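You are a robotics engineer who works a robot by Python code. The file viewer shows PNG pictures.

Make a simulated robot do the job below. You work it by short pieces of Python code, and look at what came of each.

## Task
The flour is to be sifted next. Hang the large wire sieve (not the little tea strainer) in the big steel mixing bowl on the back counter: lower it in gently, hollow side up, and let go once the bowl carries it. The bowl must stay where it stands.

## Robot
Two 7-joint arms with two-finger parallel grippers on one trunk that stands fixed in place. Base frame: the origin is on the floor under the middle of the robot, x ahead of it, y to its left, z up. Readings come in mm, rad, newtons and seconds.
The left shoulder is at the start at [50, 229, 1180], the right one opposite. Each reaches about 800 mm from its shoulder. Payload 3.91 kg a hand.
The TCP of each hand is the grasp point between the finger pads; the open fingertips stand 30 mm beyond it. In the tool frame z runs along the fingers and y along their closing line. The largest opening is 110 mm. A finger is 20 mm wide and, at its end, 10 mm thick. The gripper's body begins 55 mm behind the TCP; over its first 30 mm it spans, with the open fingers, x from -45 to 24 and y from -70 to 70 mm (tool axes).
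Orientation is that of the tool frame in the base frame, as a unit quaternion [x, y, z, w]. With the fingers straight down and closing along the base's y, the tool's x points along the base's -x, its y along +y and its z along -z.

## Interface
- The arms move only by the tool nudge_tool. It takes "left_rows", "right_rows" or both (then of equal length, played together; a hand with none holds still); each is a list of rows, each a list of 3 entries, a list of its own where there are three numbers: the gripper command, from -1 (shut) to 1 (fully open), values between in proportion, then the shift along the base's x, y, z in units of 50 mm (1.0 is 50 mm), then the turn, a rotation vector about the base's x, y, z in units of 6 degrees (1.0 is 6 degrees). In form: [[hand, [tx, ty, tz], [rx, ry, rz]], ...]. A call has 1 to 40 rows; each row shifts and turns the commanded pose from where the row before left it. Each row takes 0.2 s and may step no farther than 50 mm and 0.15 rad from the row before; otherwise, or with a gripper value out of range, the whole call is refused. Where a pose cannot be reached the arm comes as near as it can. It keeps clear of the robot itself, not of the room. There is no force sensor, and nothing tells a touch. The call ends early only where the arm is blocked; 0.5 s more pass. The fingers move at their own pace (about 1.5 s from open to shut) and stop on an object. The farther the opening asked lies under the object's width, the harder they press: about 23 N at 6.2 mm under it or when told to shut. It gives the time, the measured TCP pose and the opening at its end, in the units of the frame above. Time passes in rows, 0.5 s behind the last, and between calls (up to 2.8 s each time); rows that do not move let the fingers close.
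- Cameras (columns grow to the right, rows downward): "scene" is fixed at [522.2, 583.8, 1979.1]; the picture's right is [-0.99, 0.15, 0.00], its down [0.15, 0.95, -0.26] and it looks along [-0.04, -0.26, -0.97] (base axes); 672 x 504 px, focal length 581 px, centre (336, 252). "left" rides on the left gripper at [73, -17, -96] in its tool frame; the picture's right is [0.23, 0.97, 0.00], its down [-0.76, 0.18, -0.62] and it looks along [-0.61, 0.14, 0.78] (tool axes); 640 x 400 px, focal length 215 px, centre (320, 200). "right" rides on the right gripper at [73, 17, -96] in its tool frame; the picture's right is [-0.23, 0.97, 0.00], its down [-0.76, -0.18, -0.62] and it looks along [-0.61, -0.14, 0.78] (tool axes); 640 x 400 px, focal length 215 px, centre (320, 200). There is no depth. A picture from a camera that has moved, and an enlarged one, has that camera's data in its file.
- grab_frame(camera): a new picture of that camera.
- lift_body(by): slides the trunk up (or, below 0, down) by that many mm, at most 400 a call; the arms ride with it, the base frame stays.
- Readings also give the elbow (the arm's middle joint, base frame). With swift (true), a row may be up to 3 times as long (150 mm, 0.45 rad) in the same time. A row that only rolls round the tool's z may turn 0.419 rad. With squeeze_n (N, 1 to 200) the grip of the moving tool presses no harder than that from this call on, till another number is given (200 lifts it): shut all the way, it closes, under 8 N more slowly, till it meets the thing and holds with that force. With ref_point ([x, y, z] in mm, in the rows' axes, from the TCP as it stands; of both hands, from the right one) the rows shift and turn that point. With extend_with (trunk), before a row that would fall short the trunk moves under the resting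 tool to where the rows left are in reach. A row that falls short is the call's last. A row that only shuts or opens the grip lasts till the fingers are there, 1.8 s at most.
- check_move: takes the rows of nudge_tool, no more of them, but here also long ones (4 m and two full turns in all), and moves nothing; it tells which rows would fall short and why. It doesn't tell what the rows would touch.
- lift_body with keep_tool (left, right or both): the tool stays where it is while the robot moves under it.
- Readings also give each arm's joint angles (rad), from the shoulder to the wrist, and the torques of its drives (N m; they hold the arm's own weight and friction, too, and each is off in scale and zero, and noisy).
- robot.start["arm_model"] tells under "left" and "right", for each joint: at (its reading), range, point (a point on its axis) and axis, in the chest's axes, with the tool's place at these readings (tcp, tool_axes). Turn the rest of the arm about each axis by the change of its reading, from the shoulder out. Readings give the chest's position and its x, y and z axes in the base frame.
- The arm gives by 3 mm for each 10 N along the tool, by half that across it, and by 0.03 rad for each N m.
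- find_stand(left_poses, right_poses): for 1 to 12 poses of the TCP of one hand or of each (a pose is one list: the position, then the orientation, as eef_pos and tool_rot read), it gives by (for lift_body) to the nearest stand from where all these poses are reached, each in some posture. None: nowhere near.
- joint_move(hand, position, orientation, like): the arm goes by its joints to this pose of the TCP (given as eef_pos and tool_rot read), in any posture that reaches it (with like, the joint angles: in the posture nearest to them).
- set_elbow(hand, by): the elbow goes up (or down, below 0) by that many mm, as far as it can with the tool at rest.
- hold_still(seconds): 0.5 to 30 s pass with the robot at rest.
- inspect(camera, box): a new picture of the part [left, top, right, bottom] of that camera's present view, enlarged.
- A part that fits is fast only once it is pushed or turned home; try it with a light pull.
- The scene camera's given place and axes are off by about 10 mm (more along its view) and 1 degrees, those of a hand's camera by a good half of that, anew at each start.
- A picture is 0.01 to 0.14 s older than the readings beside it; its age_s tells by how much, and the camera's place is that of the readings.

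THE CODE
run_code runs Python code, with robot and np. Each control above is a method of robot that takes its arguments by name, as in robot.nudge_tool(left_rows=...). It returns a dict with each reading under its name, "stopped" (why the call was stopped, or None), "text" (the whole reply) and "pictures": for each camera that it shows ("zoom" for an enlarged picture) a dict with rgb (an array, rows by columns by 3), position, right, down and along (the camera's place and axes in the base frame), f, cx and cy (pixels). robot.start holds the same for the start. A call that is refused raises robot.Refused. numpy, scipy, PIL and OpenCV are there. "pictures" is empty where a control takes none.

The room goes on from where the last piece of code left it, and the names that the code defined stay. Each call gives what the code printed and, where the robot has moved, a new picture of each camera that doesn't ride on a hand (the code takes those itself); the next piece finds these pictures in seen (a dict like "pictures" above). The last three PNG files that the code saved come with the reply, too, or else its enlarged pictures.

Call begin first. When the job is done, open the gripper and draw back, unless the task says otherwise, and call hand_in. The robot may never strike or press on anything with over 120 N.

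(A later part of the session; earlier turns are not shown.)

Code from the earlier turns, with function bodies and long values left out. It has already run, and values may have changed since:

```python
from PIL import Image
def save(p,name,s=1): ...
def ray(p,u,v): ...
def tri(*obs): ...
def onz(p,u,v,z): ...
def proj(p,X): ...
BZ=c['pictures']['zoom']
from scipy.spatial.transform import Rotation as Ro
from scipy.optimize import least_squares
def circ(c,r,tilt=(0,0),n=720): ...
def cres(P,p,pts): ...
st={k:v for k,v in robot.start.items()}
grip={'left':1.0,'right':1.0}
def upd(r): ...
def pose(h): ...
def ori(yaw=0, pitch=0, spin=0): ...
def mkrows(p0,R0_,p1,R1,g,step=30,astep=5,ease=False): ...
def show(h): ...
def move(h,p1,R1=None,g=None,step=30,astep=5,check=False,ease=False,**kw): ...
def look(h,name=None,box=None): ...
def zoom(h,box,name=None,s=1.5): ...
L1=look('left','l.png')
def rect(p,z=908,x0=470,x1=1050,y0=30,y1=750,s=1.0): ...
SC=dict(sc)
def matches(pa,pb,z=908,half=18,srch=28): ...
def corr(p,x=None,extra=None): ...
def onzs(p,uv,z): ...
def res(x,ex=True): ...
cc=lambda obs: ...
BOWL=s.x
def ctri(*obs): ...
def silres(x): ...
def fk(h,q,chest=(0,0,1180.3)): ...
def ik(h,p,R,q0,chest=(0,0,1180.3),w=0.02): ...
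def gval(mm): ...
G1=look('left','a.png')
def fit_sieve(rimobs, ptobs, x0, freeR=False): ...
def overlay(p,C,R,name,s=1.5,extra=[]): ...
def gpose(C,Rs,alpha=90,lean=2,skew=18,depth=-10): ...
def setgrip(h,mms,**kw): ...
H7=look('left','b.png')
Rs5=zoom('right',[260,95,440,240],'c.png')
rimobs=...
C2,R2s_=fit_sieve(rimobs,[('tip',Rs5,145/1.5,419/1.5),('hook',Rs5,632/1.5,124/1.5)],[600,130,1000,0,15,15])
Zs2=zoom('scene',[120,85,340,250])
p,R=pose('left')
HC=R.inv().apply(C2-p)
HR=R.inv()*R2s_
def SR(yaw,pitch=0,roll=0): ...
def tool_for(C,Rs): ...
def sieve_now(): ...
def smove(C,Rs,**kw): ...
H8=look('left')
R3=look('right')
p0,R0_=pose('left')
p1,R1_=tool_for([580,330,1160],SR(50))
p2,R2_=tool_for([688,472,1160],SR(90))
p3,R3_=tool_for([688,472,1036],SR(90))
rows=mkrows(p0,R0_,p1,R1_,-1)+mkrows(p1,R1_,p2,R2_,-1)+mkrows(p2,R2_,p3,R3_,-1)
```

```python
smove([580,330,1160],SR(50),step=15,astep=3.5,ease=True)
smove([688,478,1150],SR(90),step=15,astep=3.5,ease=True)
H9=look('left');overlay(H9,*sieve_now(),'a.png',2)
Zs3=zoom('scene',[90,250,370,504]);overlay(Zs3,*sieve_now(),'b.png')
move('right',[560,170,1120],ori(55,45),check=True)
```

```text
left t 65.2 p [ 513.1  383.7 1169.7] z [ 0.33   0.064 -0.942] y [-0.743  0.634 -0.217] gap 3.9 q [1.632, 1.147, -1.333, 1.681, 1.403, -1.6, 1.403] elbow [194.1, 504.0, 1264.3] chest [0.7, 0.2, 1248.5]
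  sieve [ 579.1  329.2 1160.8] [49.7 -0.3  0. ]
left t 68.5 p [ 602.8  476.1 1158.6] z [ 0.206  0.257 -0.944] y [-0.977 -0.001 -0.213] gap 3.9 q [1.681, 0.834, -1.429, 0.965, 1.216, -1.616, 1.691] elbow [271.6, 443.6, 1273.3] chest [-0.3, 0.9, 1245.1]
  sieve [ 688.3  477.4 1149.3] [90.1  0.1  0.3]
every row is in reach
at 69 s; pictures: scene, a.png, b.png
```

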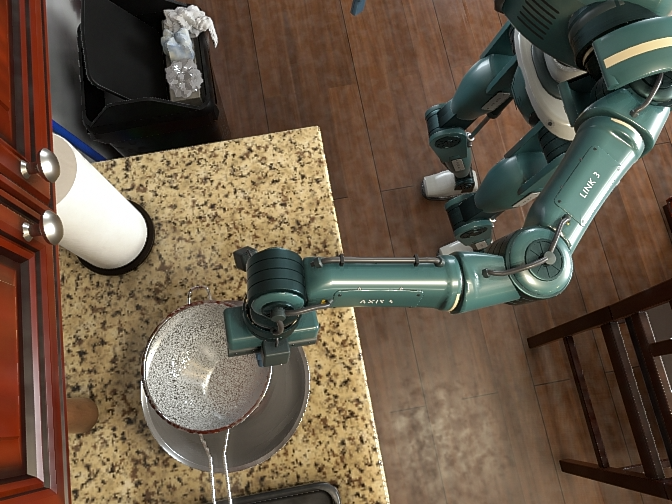

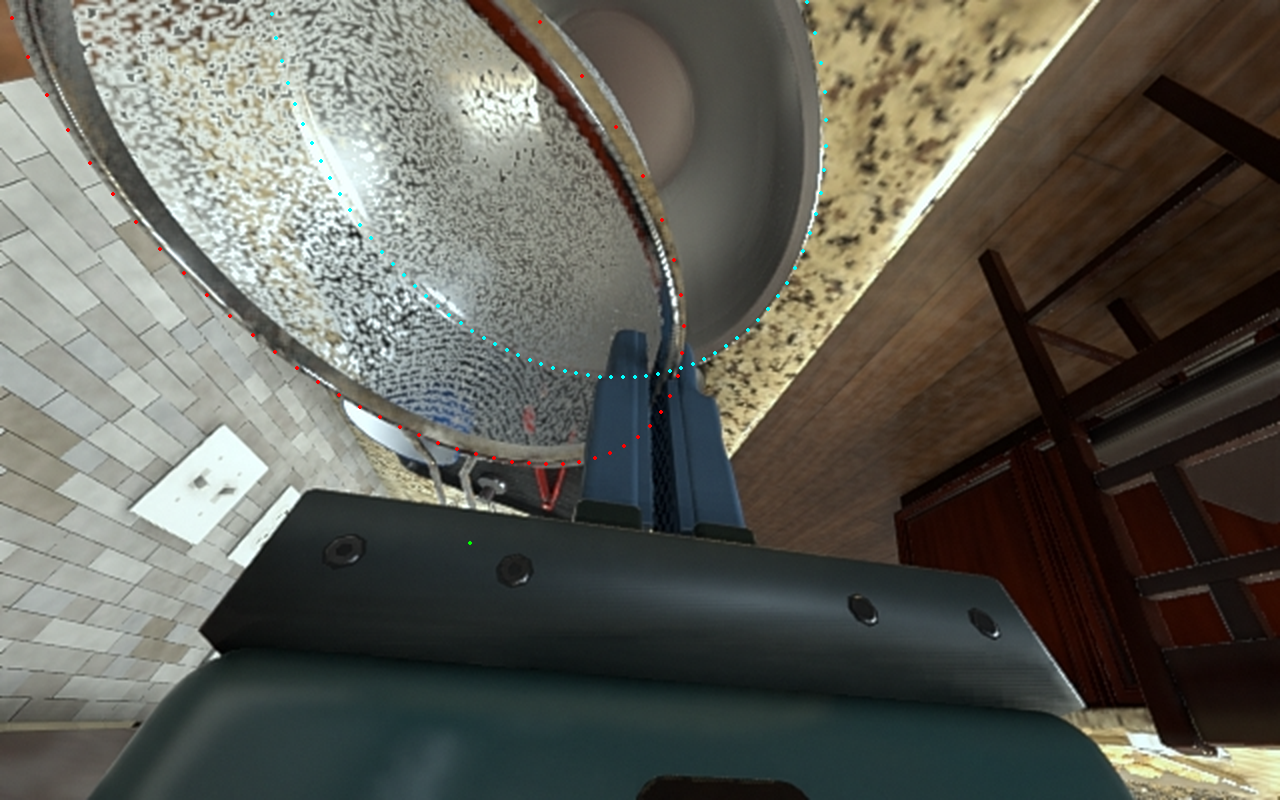

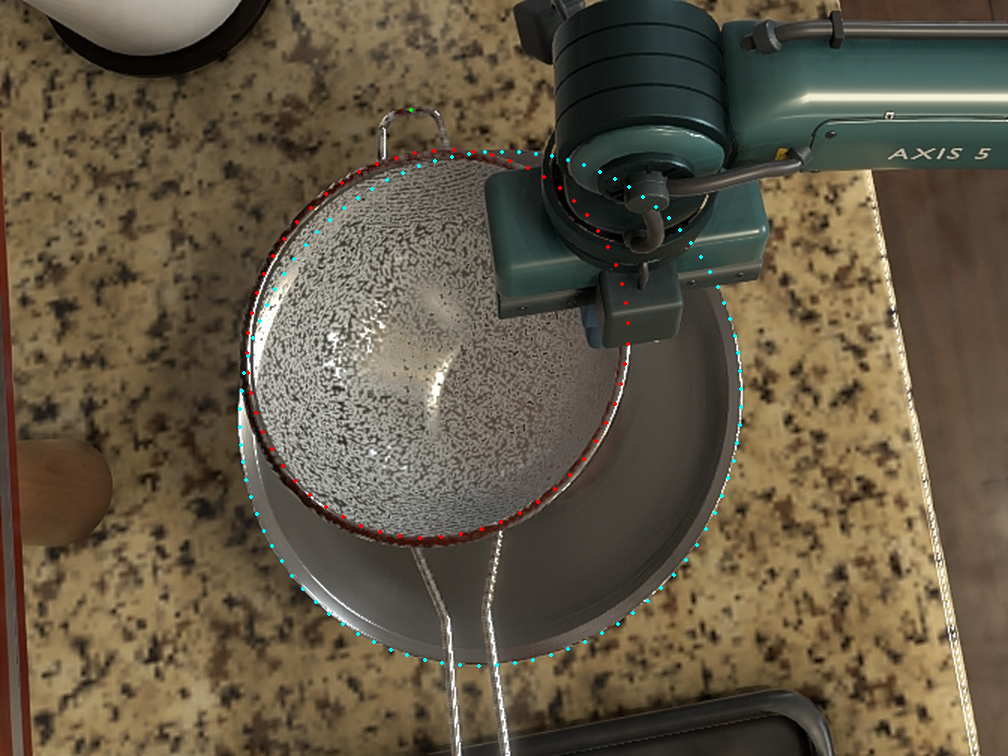

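```python
for v in (H7,H8,H9,G1,L1): print(v['R'].inv().apply(v['position']-v['tcp']).round(1),end=' ')
print()
move('right',[590,170,1110],ori(65,40),step=25)
smove([688,480,1075],SR(90),step=8,astep=2,ease=True)
R4=look('right');overlay(R4,*sieve_now(),'a.png',2)
uv=proj(corr(R4),[688,440,1040])[0];print(uv)
Rz1=zoom('right',[uv[0]-100,max(0,uv[1]-65),uv[0]+100,max(0,uv[1]-65)+125],'b.png')
Zs4=zoom('scene',[110,275,340,504],'c.png')
```

```text
[ 71.7 -14.9 -98.1] [ 71.2 -14.5 -97. ] [ 70.6 -18.2 -94.4] [ 71.4 -15.7 -95.2] [ 72.6 -16.4 -96.1] 
right t 71.6 p [ 590.3  170.3 1108.8] z [ 0.269  0.583 -0.766] y [-0.908  0.418 -0.001] gap 109.8 q [1.548, -0.087, -1.527, 0.906, 1.642, -0.904, -0.187] elbow [360.3, -181.0, 1249.8] chest [-0.2, 0.0, 1254.8]
left t 74.4 p [ 602.8  480.1 1084.2] z [ 0.209  0.256 -0.944] y [-0.976 -0.003 -0.217] gap 3.9 q [1.51, 0.874, -1.422, 1.023, 1.196, -1.463, 1.751] elbow [264.0, 456.2, 1246.5] chest [-0.2, 0.1, 1254.8]
  sieve [ 688.4  481.6 1075.3] [90.3  0.2  0. ]
[352.735043   187.83499404]
at 74 s; pictures: scene, a.png, b.png, c.png
```

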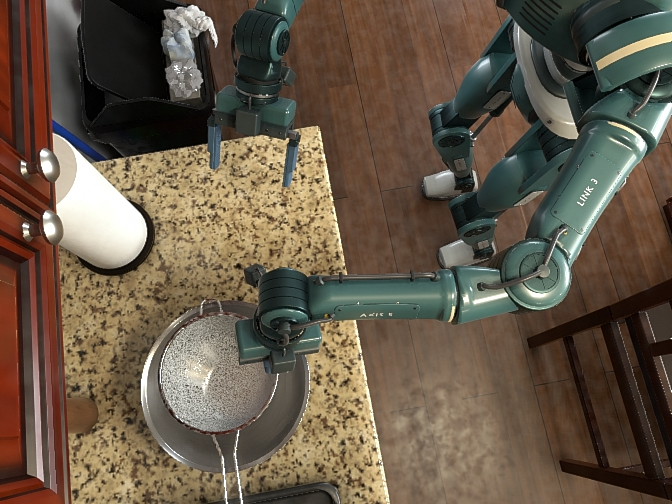

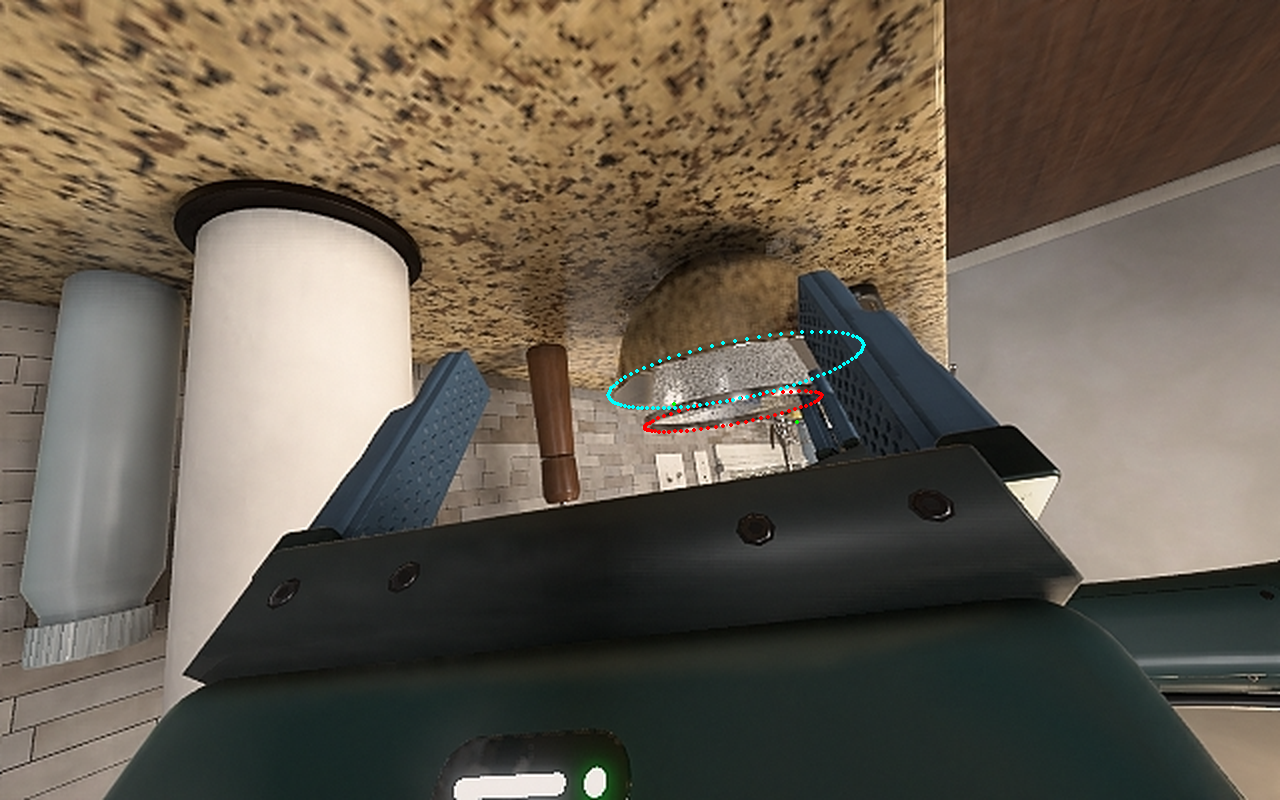

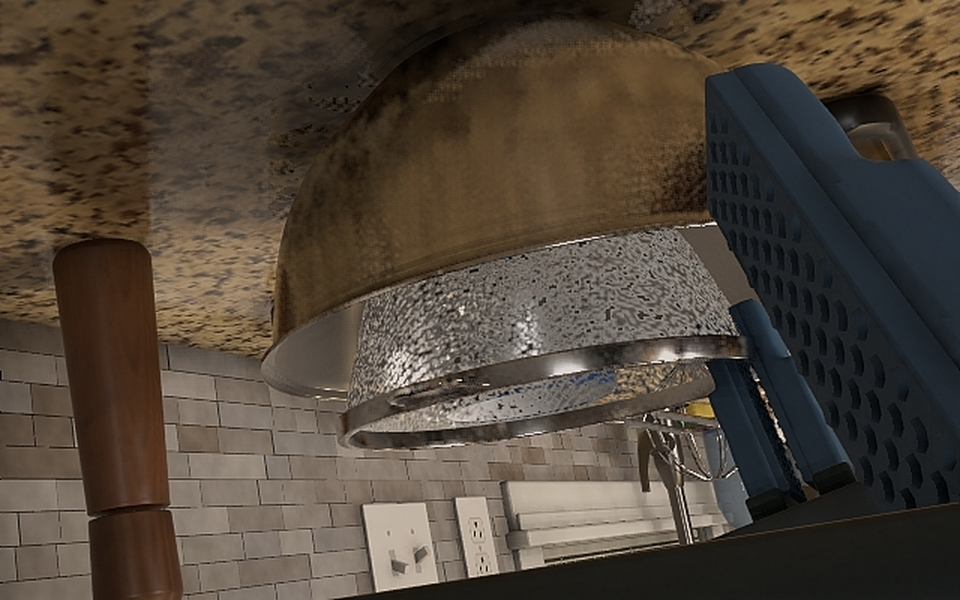

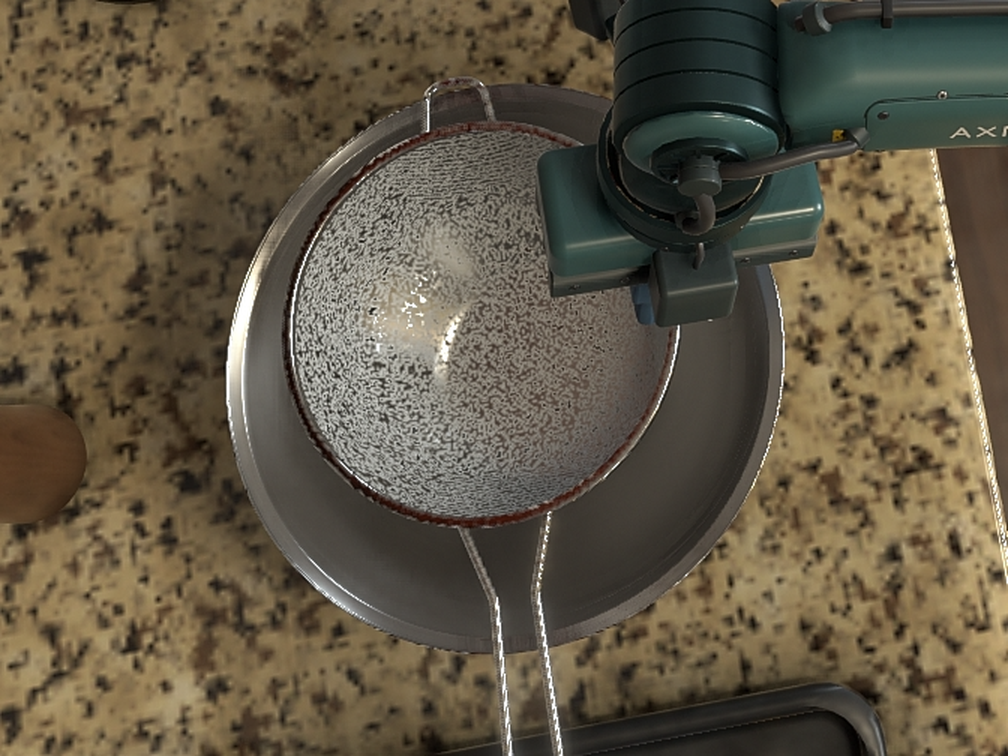

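```python
smove([688.5,472,1052],SR(90),step=5,astep=2,ease=True)
uv=proj(corr(R4),[688,400,1040])[0];print(uv)
Rz2=zoom('right',[295,150,415,225],'a.png')
Zs5=zoom('scene',[160,280,270,362],'b.png')
H10=look('left');overlay(H10,*sieve_now(),'c.png',2)
print(st['left_joint torques'])
```

```text
left t 76.7 p [ 603.7  471.3 1060.5] z [ 0.209  0.259 -0.943] y [-0.977  0.008 -0.214] gap 3.9 q [1.466, 0.869, -1.426, 1.047, 1.18, -1.429, 1.782] elbow [264.2, 451.3, 1237.4] chest [-0.3, 0.0, 1254.8]
  sieve [ 689.2  471.9 1051.3] [89.7 -0.2  0.2]
[342.27539998 184.8527494 ]
[13.99, 0.62, 5.74, 0.39, -0.46, 0.42, -0.02]
at 77 s; pictures: scene, a.png, b.png, c.png
```

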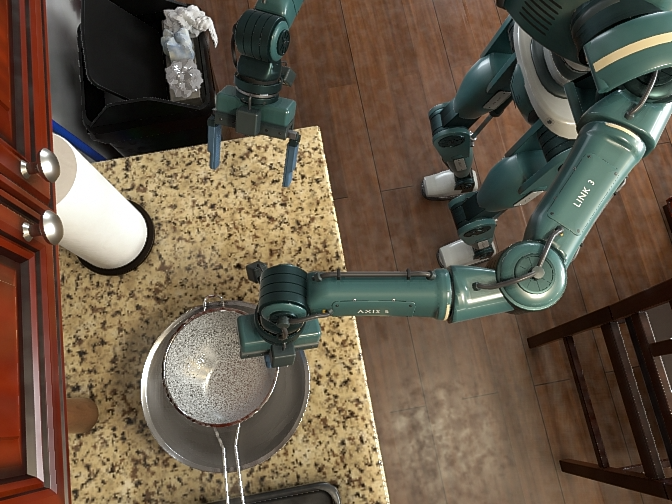

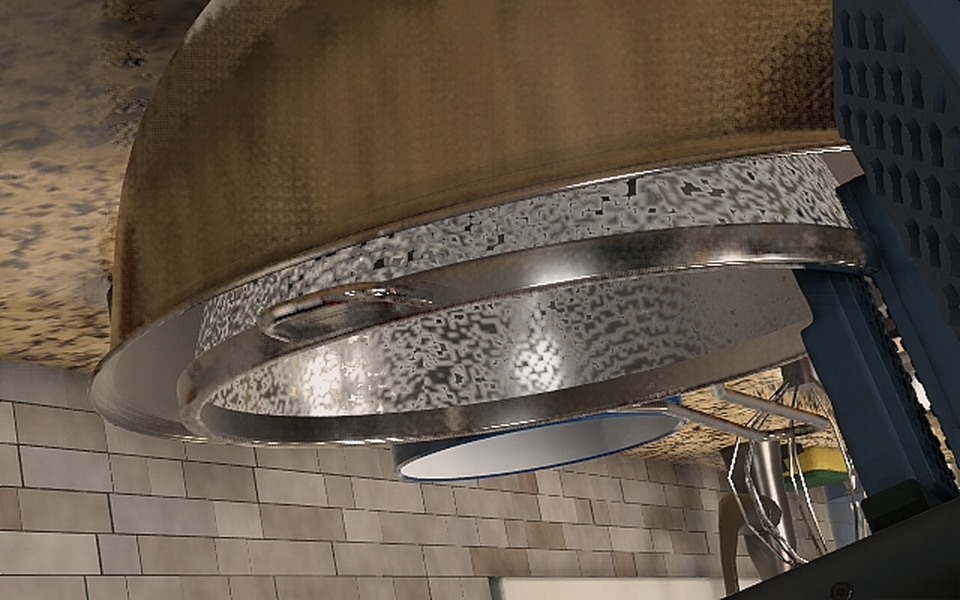

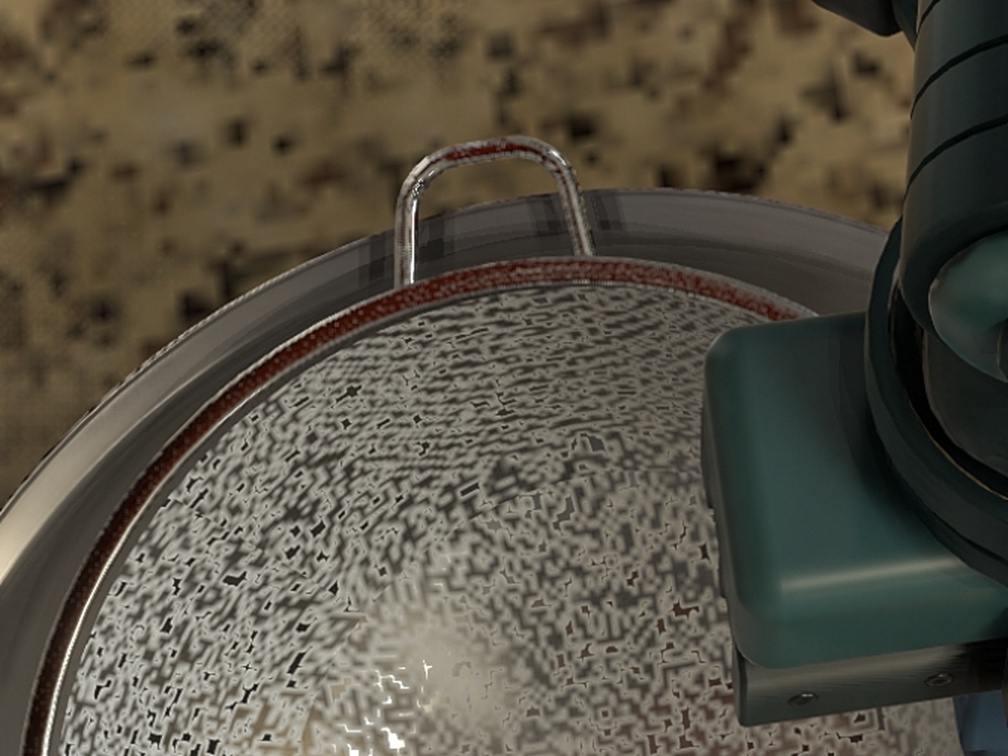

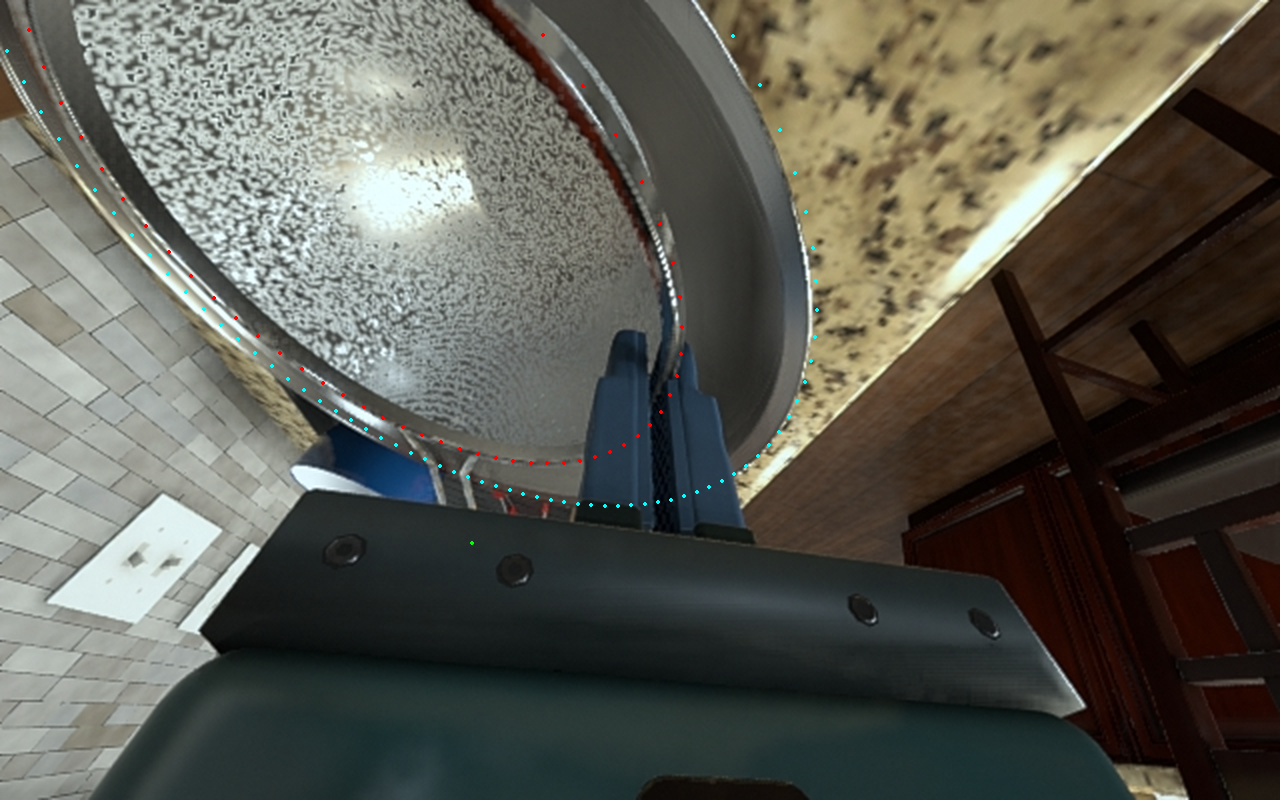

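```python
Zs6=zoom('scene',[110,275,340,504])
def fit_bowl(obs):
    s=least_squares(lambda x:np.concatenate([cres(circ(x[:3],x[3]),p,q) for p,q in cc(obs)]),BOWL,jac='3-point')
    print('bowl',s.x.round(1),s.fun.round(1));return s.x
B2=fit_bowl([(BZ,np.array([(490,57),(779,350),(450,692),(158,400),(250,155),(680,130),(700,575),(250,620)])/1.5),
  (Rz2,np.array([(89,395),(130,337),(200,303),(300,263),(400,230),(560,188),(700,161),(830,149),(130,430),(180,441)])/1.5)])
rimobs=[(Rz2,np.array([(198,410),(230,378),(300,350),(450,309),(600,281),(750,266),(260,439),(400,437),(600,416),(700,389),(790,360)])/1.5),
        (Zs5,np.array([(560,268),(450,281),(330,328),(200,425),(100,565),(45,700),(700,281),(780,310)])/1.5),
        (H10,np.array([(15,20),(60,110),(140,228),(240,328),(340,398),(440,444),(540,463),(490,20),(580,115),(640,205),(665,290)])/2)]
c,Rr=sieve_now()
C3,R3s=fit_sieve(rimobs[:2],[('hook',Zs5,490/1.5,149/1.5)],list(c)+[90,0,0])
print('hook',ctri((Zs5,490/1.5,149/1.5),(Rz2,298/1.5,303/1.5)))
overlay(Rz2,C3,R3s,'a.png',extra=[(circ(B2[:3],B2[3],n=90),'yellow'),(R3s.apply([[120,9,-1],[120,-9,-1],[157,9,-1],[157,-9,-1]])+C3,'magenta')])
overlay(Zs6,C3,R3s,'b.png',extra=[(R3s.apply([[120,9,-1],[120,-9,-1],[157,9,-1],[157,-9,-1]])+C3,'magenta')])
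```

```text
bowl [ 687.9  499.  1040.2  129.1] [-0.1  0.1  1.1 -0.  -1.9 -0.4  0.3 -2.1  2.5  0.1  0.7  0.6  0.2 -0.4
 -0.8 -0.4  1.1  0.5]
fit [6.8950e+02 4.7220e+02 1.0537e+03 8.8800e+01 4.0000e-01 1.0000e+00] rms 0.88
hook (array([ 687.3,  362.7, 1051. ]), [0.2, 0.2])
at 77 s; pictures: a.png, b.png
```

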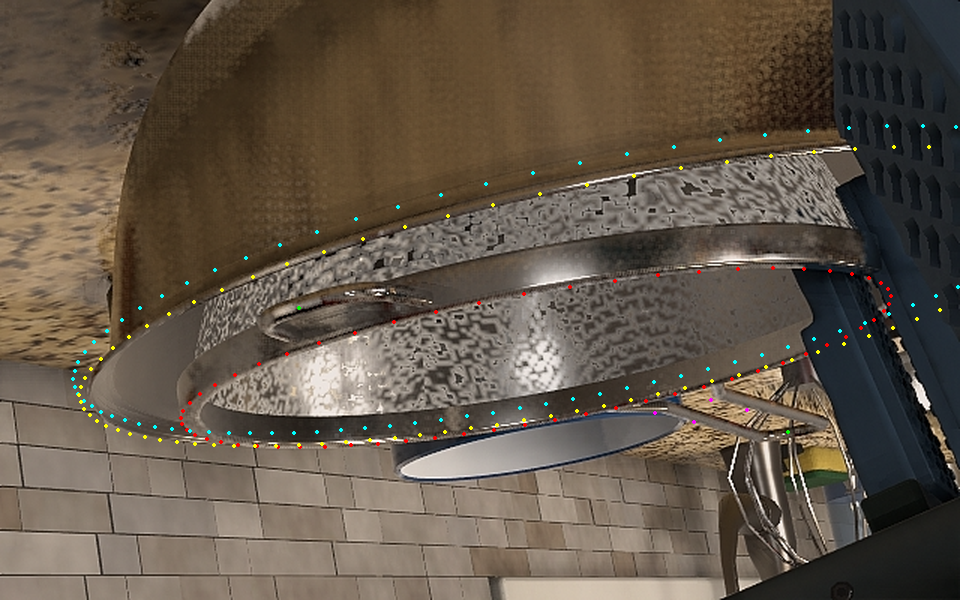

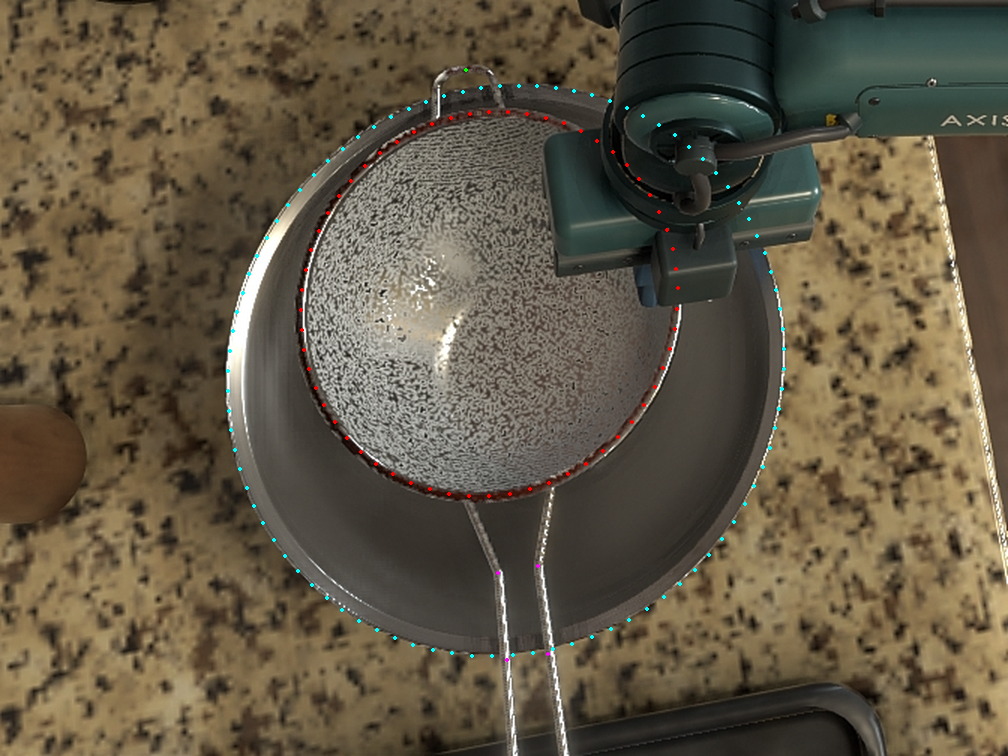

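```python
def rel(d,rv=(0,0,0),n=6,g=None,h='left',**kw):
    if g is None:g=grip[h]
    rows=[[float(g),(np.array(d,float)/50/n).tolist(),(np.array(rv,float)/6/n).tolist()]]*n
    r=upd(robot.nudge_tool(**{h+'_rows':rows},**kw));print(r['stopped']);show(h);print(st[h+'_joint torques'])
p,R=pose('left')
rel([-1.2,-1.8,-7],[-0.3,0,0.6],n=7,ref_point=(C3-p).tolist())
Rz3=zoom('right',[295,150,415,225],'a.png')
Zs7=zoom('scene',[160,280,270,362],'b.png')
Zs7b=zoom('scene',[180,420,290,502],'c.png')
```

```text
None
left t 78.4 p [ 601.   468.5 1054.2] z [ 0.209  0.259 -0.943] y [-0.976 -0.005 -0.218] gap 3.9 q [1.45, 0.874, -1.422, 1.063, 1.176, -1.422, 1.806] elbow [262.3, 453.3, 1234.5] chest [-0.3, 0.0, 1254.8]
[13.93, 0.27, 5.73, 0.39, -0.5, 0.4, 0.0]
at 78 s; pictures: scene, a.png, b.png, c.png
```

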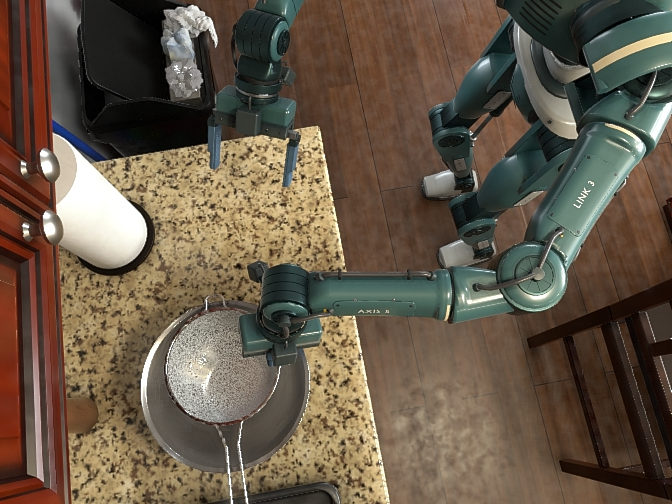

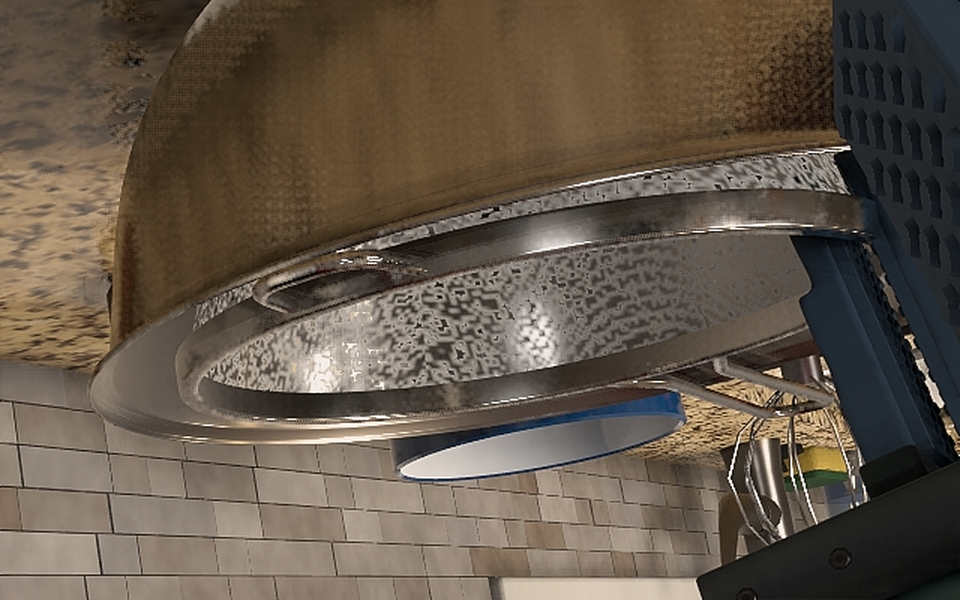

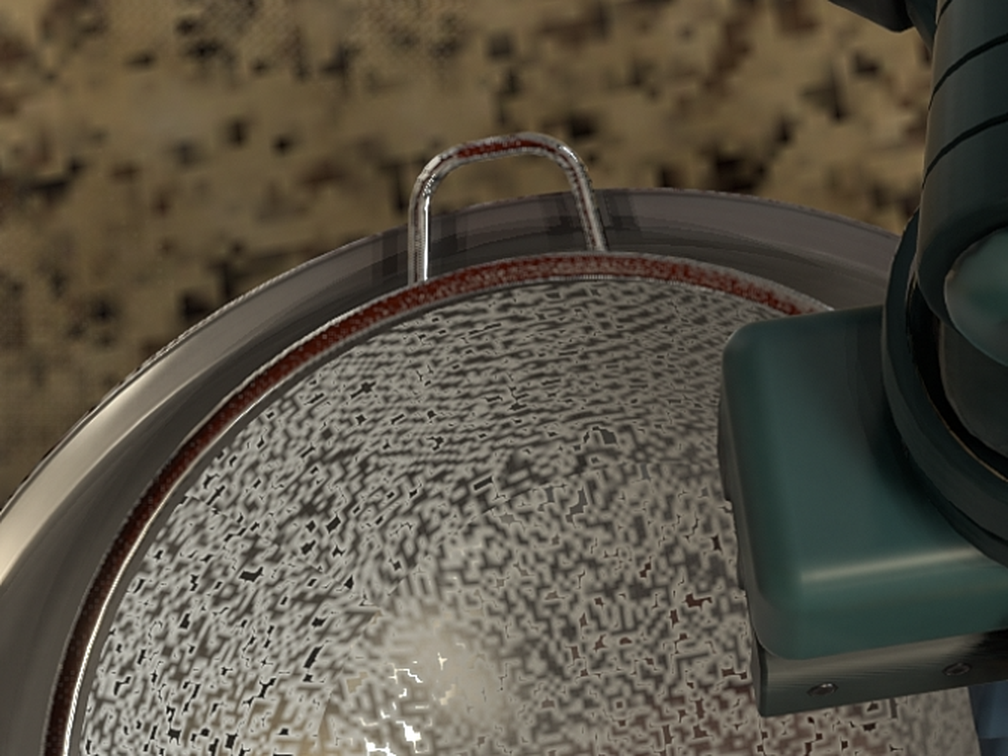

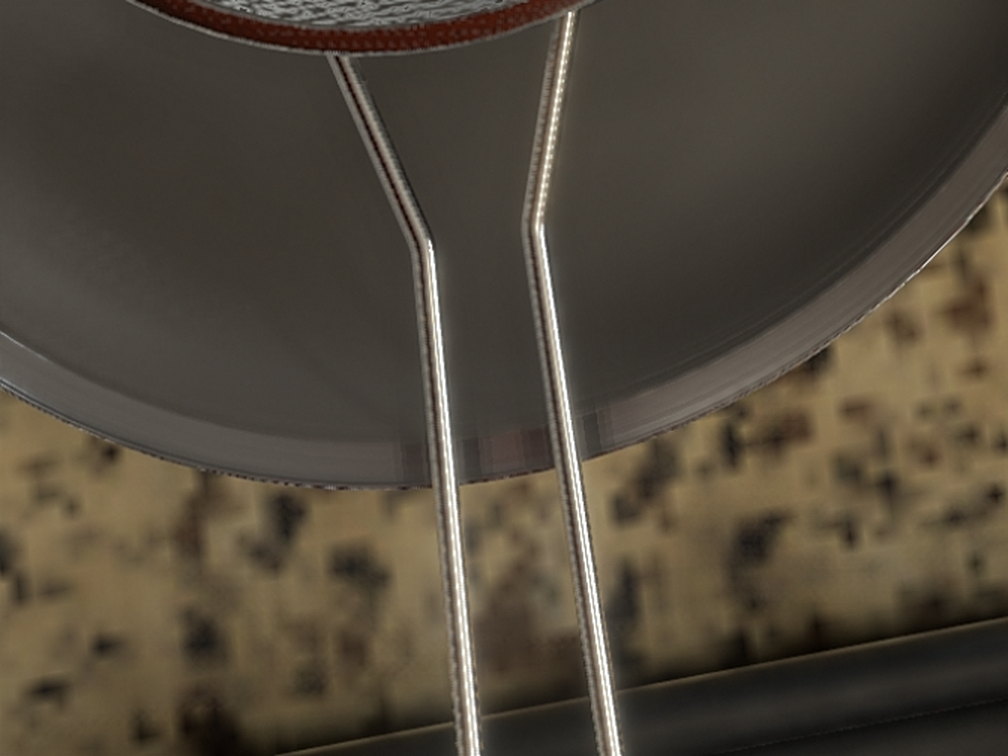

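```python
for u,v in ((446,484),(568,466)): print(onz(corr(Zs7b),u/1.5,v/1.5,1044))
for u,v in ((419,222),(591,192)): print(onz(corr(Zs7),u/1.5,v/1.5,1044))
p,R=pose('left')
rel([0.8,0,-3],[0,0,-0.3],n=5,ref_point=[86,0,-9])
Rz4=zoom('right',[295,150,415,225],'a.png')
Zs8=zoom('scene',[160,280,270,362],'b.png')
H11=look('left','c.png')
```

```text
[ 698.8  626.8 1044. ]
[ 679.2  627.6 1044. ]
[ 702.4  371.6 1044. ]
[ 672.5  371.7 1044. ]
None
left t 79.8 p [ 603.2  468.2 1051.9] z [ 0.21   0.26  -0.942] y [-0.976 -0.006 -0.219] gap 3.9 q [1.445, 0.867, -1.422, 1.056, 1.171, -1.415, 1.81] elbow [263.9, 454.3, 1230.7] chest [-0.4, -0.1, 1254.8]
[12.7, 0.96, 5.42, 0.99, 0.13, 0.34, 0.02]
at 80 s; pictures: scene, a.png, b.png, c.png
```

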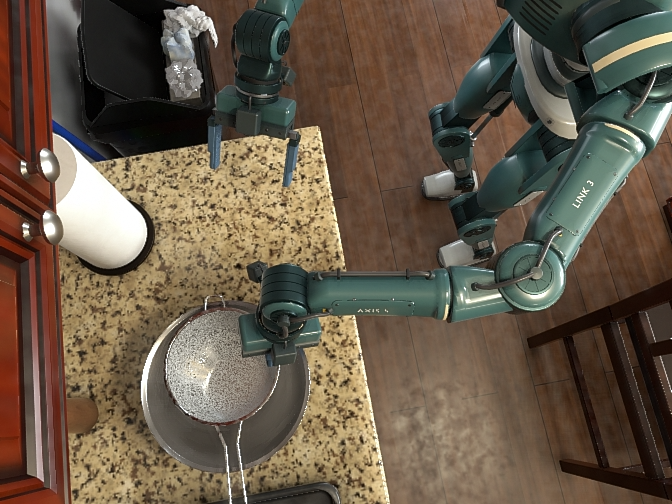

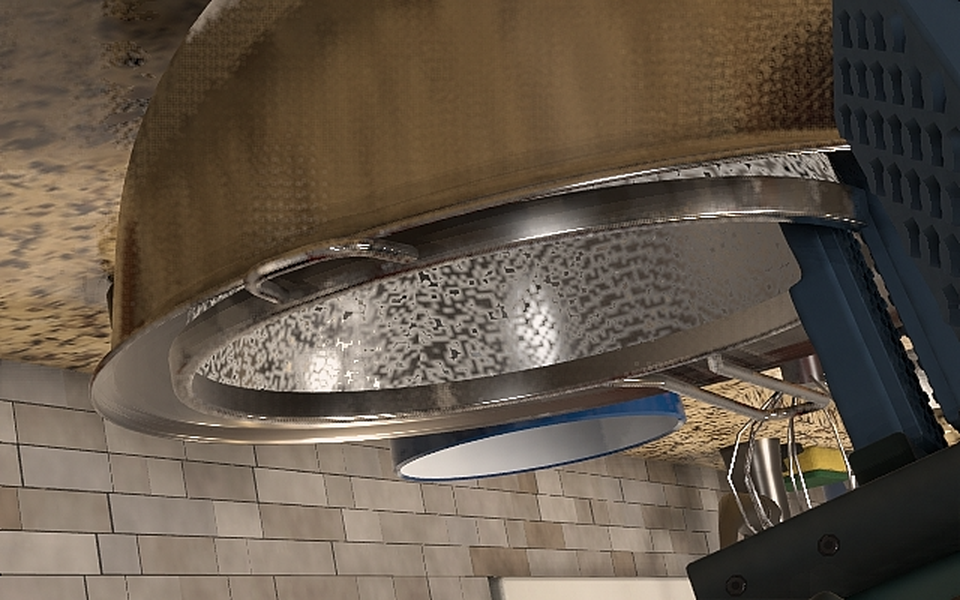

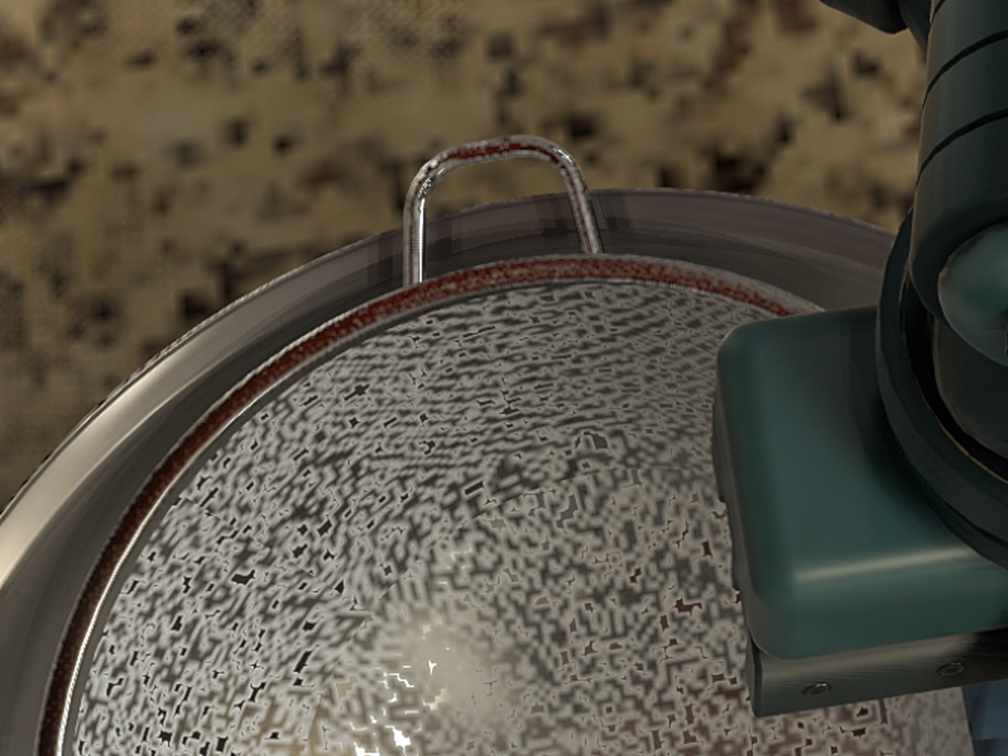

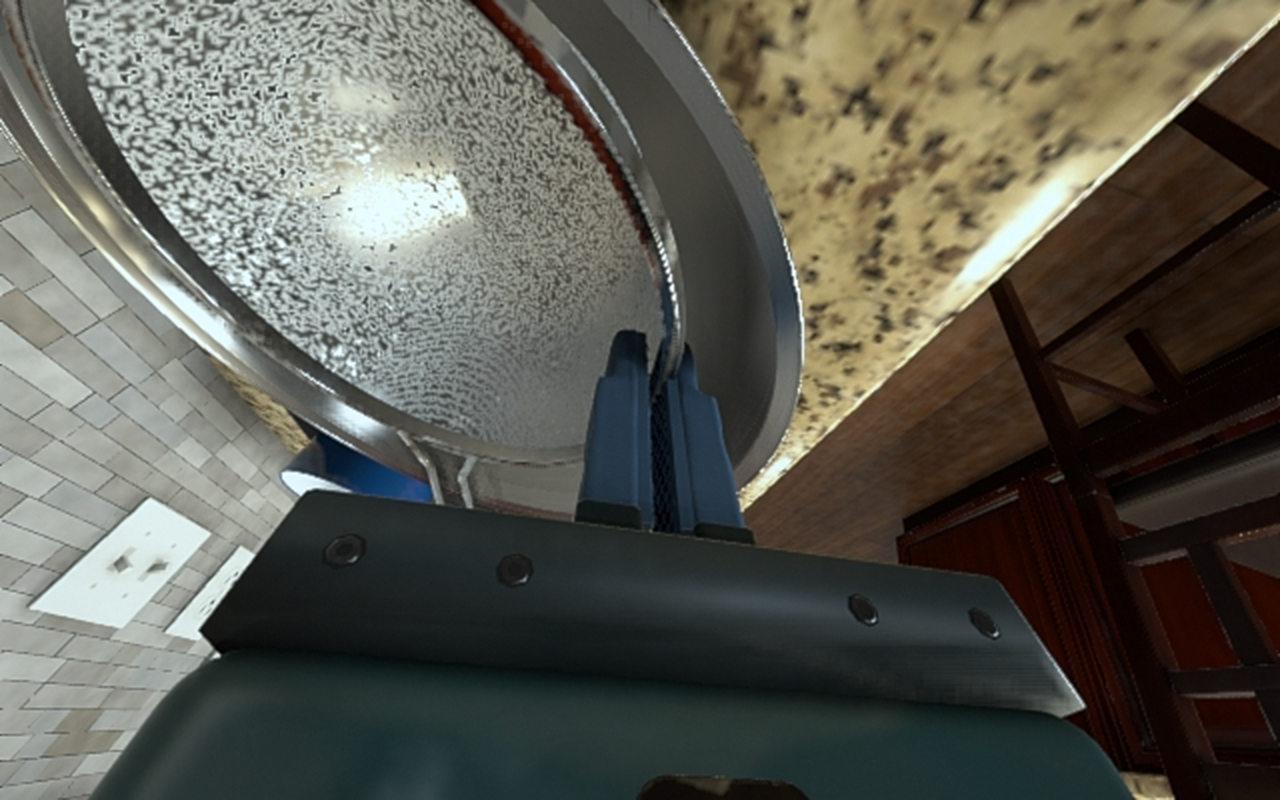

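```python
rel([0,0,-1.3],[0.45,0,0],n=4,ref_point=[86,0,-9])
Rz5=zoom('right',[295,150,415,225],'a.png')
Zs9=zoom('scene',[160,280,270,362],'b.png')
a=np.array(Image.fromarray(Rz4['rgb'][130:230,140:320]).resize((900,500),Image.LANCZOS));b=np.array(Image.fromarray(Rz5['rgb'][130:230,140:320]).resize((900,500),Image.LANCZOS))
Image.fromarray(np.vstack([a[100:450],b[100:450]])).save('c.png')
```

```text
None
left t 80.8 p [ 603.4  468.7 1051.4] z [ 0.217  0.259 -0.941] y [-0.975  0.005 -0.223] gap 3.9 q [1.443, 0.873, -1.422, 1.059, 1.173, -1.408, 1.803] elbow [261.9, 455.2, 1229.7] chest [-0.5, -0.2, 1254.8]
[12.3, 1.59, 4.96, 0.68, -0.34, 0.15, -0.08]
at 81 s; pictures: scene, a.png, b.png, c.png
```

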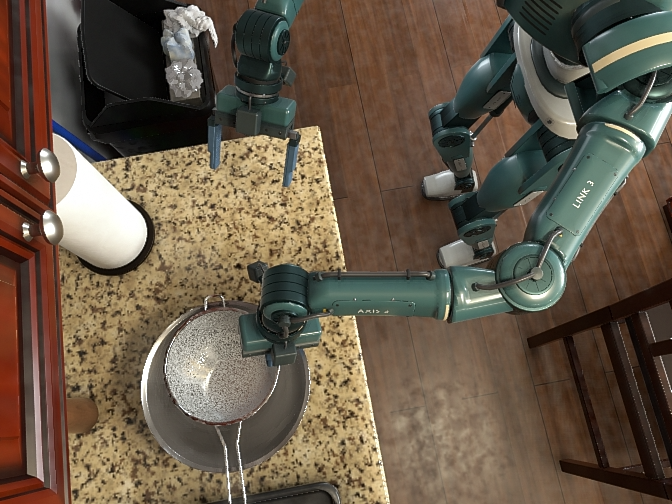

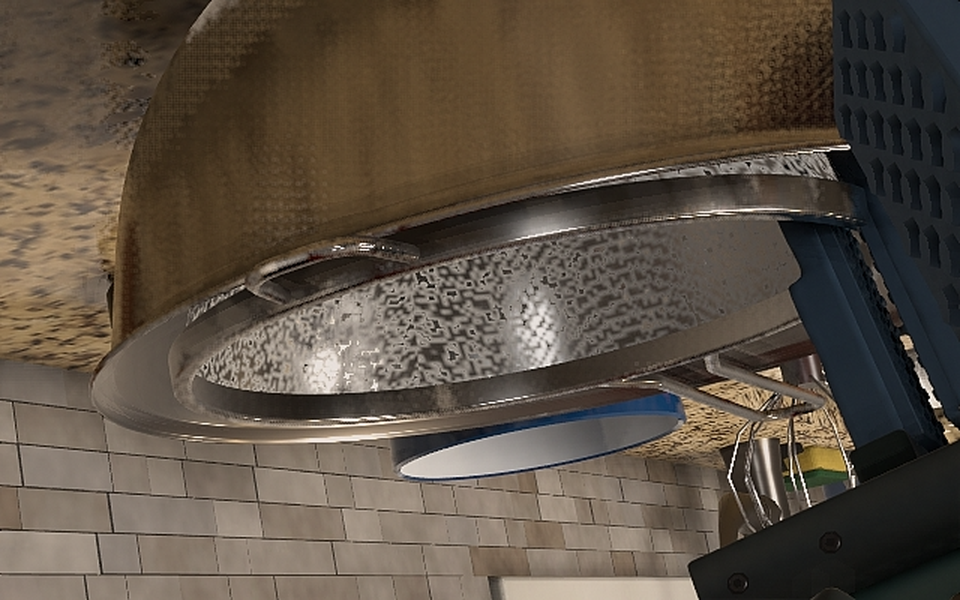

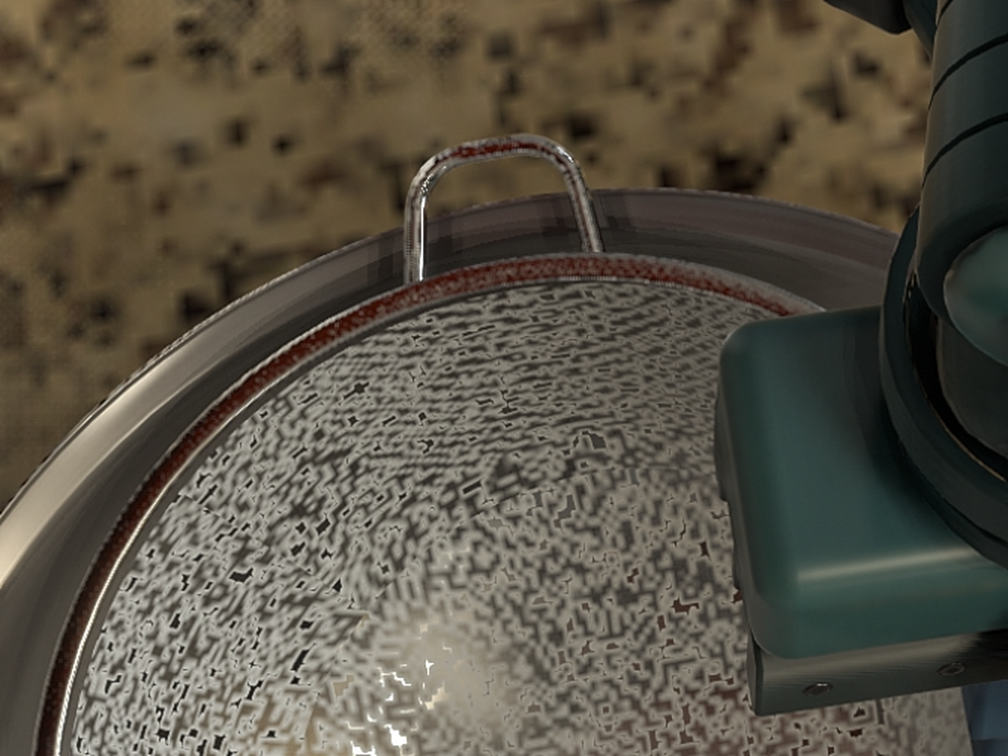

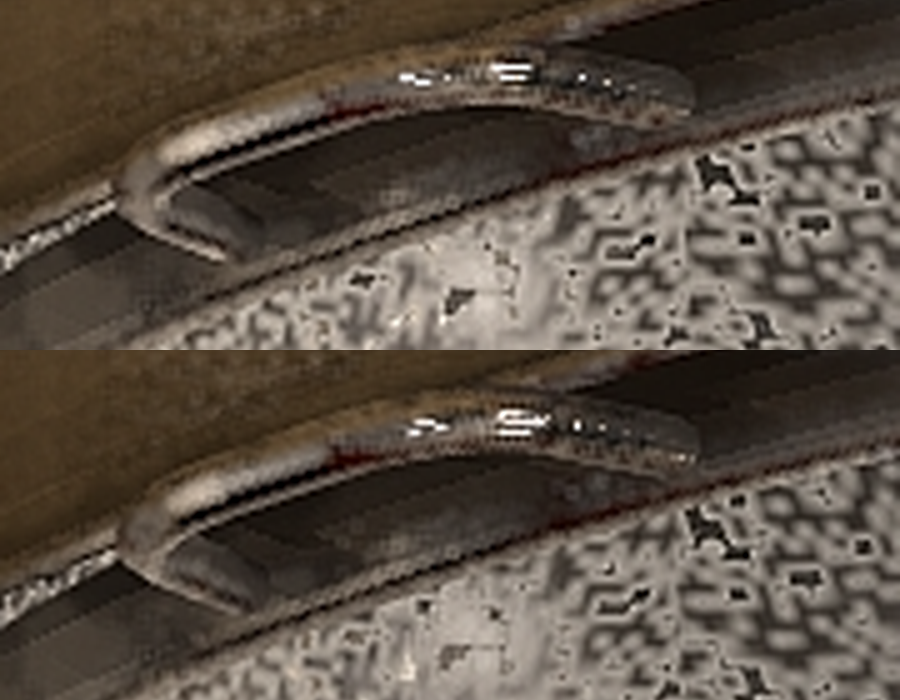

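```python
setgrip('left',[3.5,3.5,7,7,11,11,15,19,19,19])
upd(robot.hold_still(seconds=1.0))
Rz6=zoom('right',[295,150,415,225],'a.png')
Zs10=zoom('scene',[110,275,340,504],'b.png')
H12=look('left','c.png')
print(st['left_joint torques'])
```

```text
None
left t 83.0 p [ 602.3  469.3 1051.2] z [ 0.206  0.262 -0.943] y [-0.977  0.003 -0.212] gap 19.5 q [1.442, 0.866, -1.422, 1.047, 1.173, -1.414, 1.796] elbow [262.8, 450.6, 1232.7] chest [-0.4, -0.1, 1254.8]
[13.53, 0.93, 5.33, 0.61, -0.31, 0.19, 0.01]
at 84 s; pictures: scene, a.png, b.png, c.png
```

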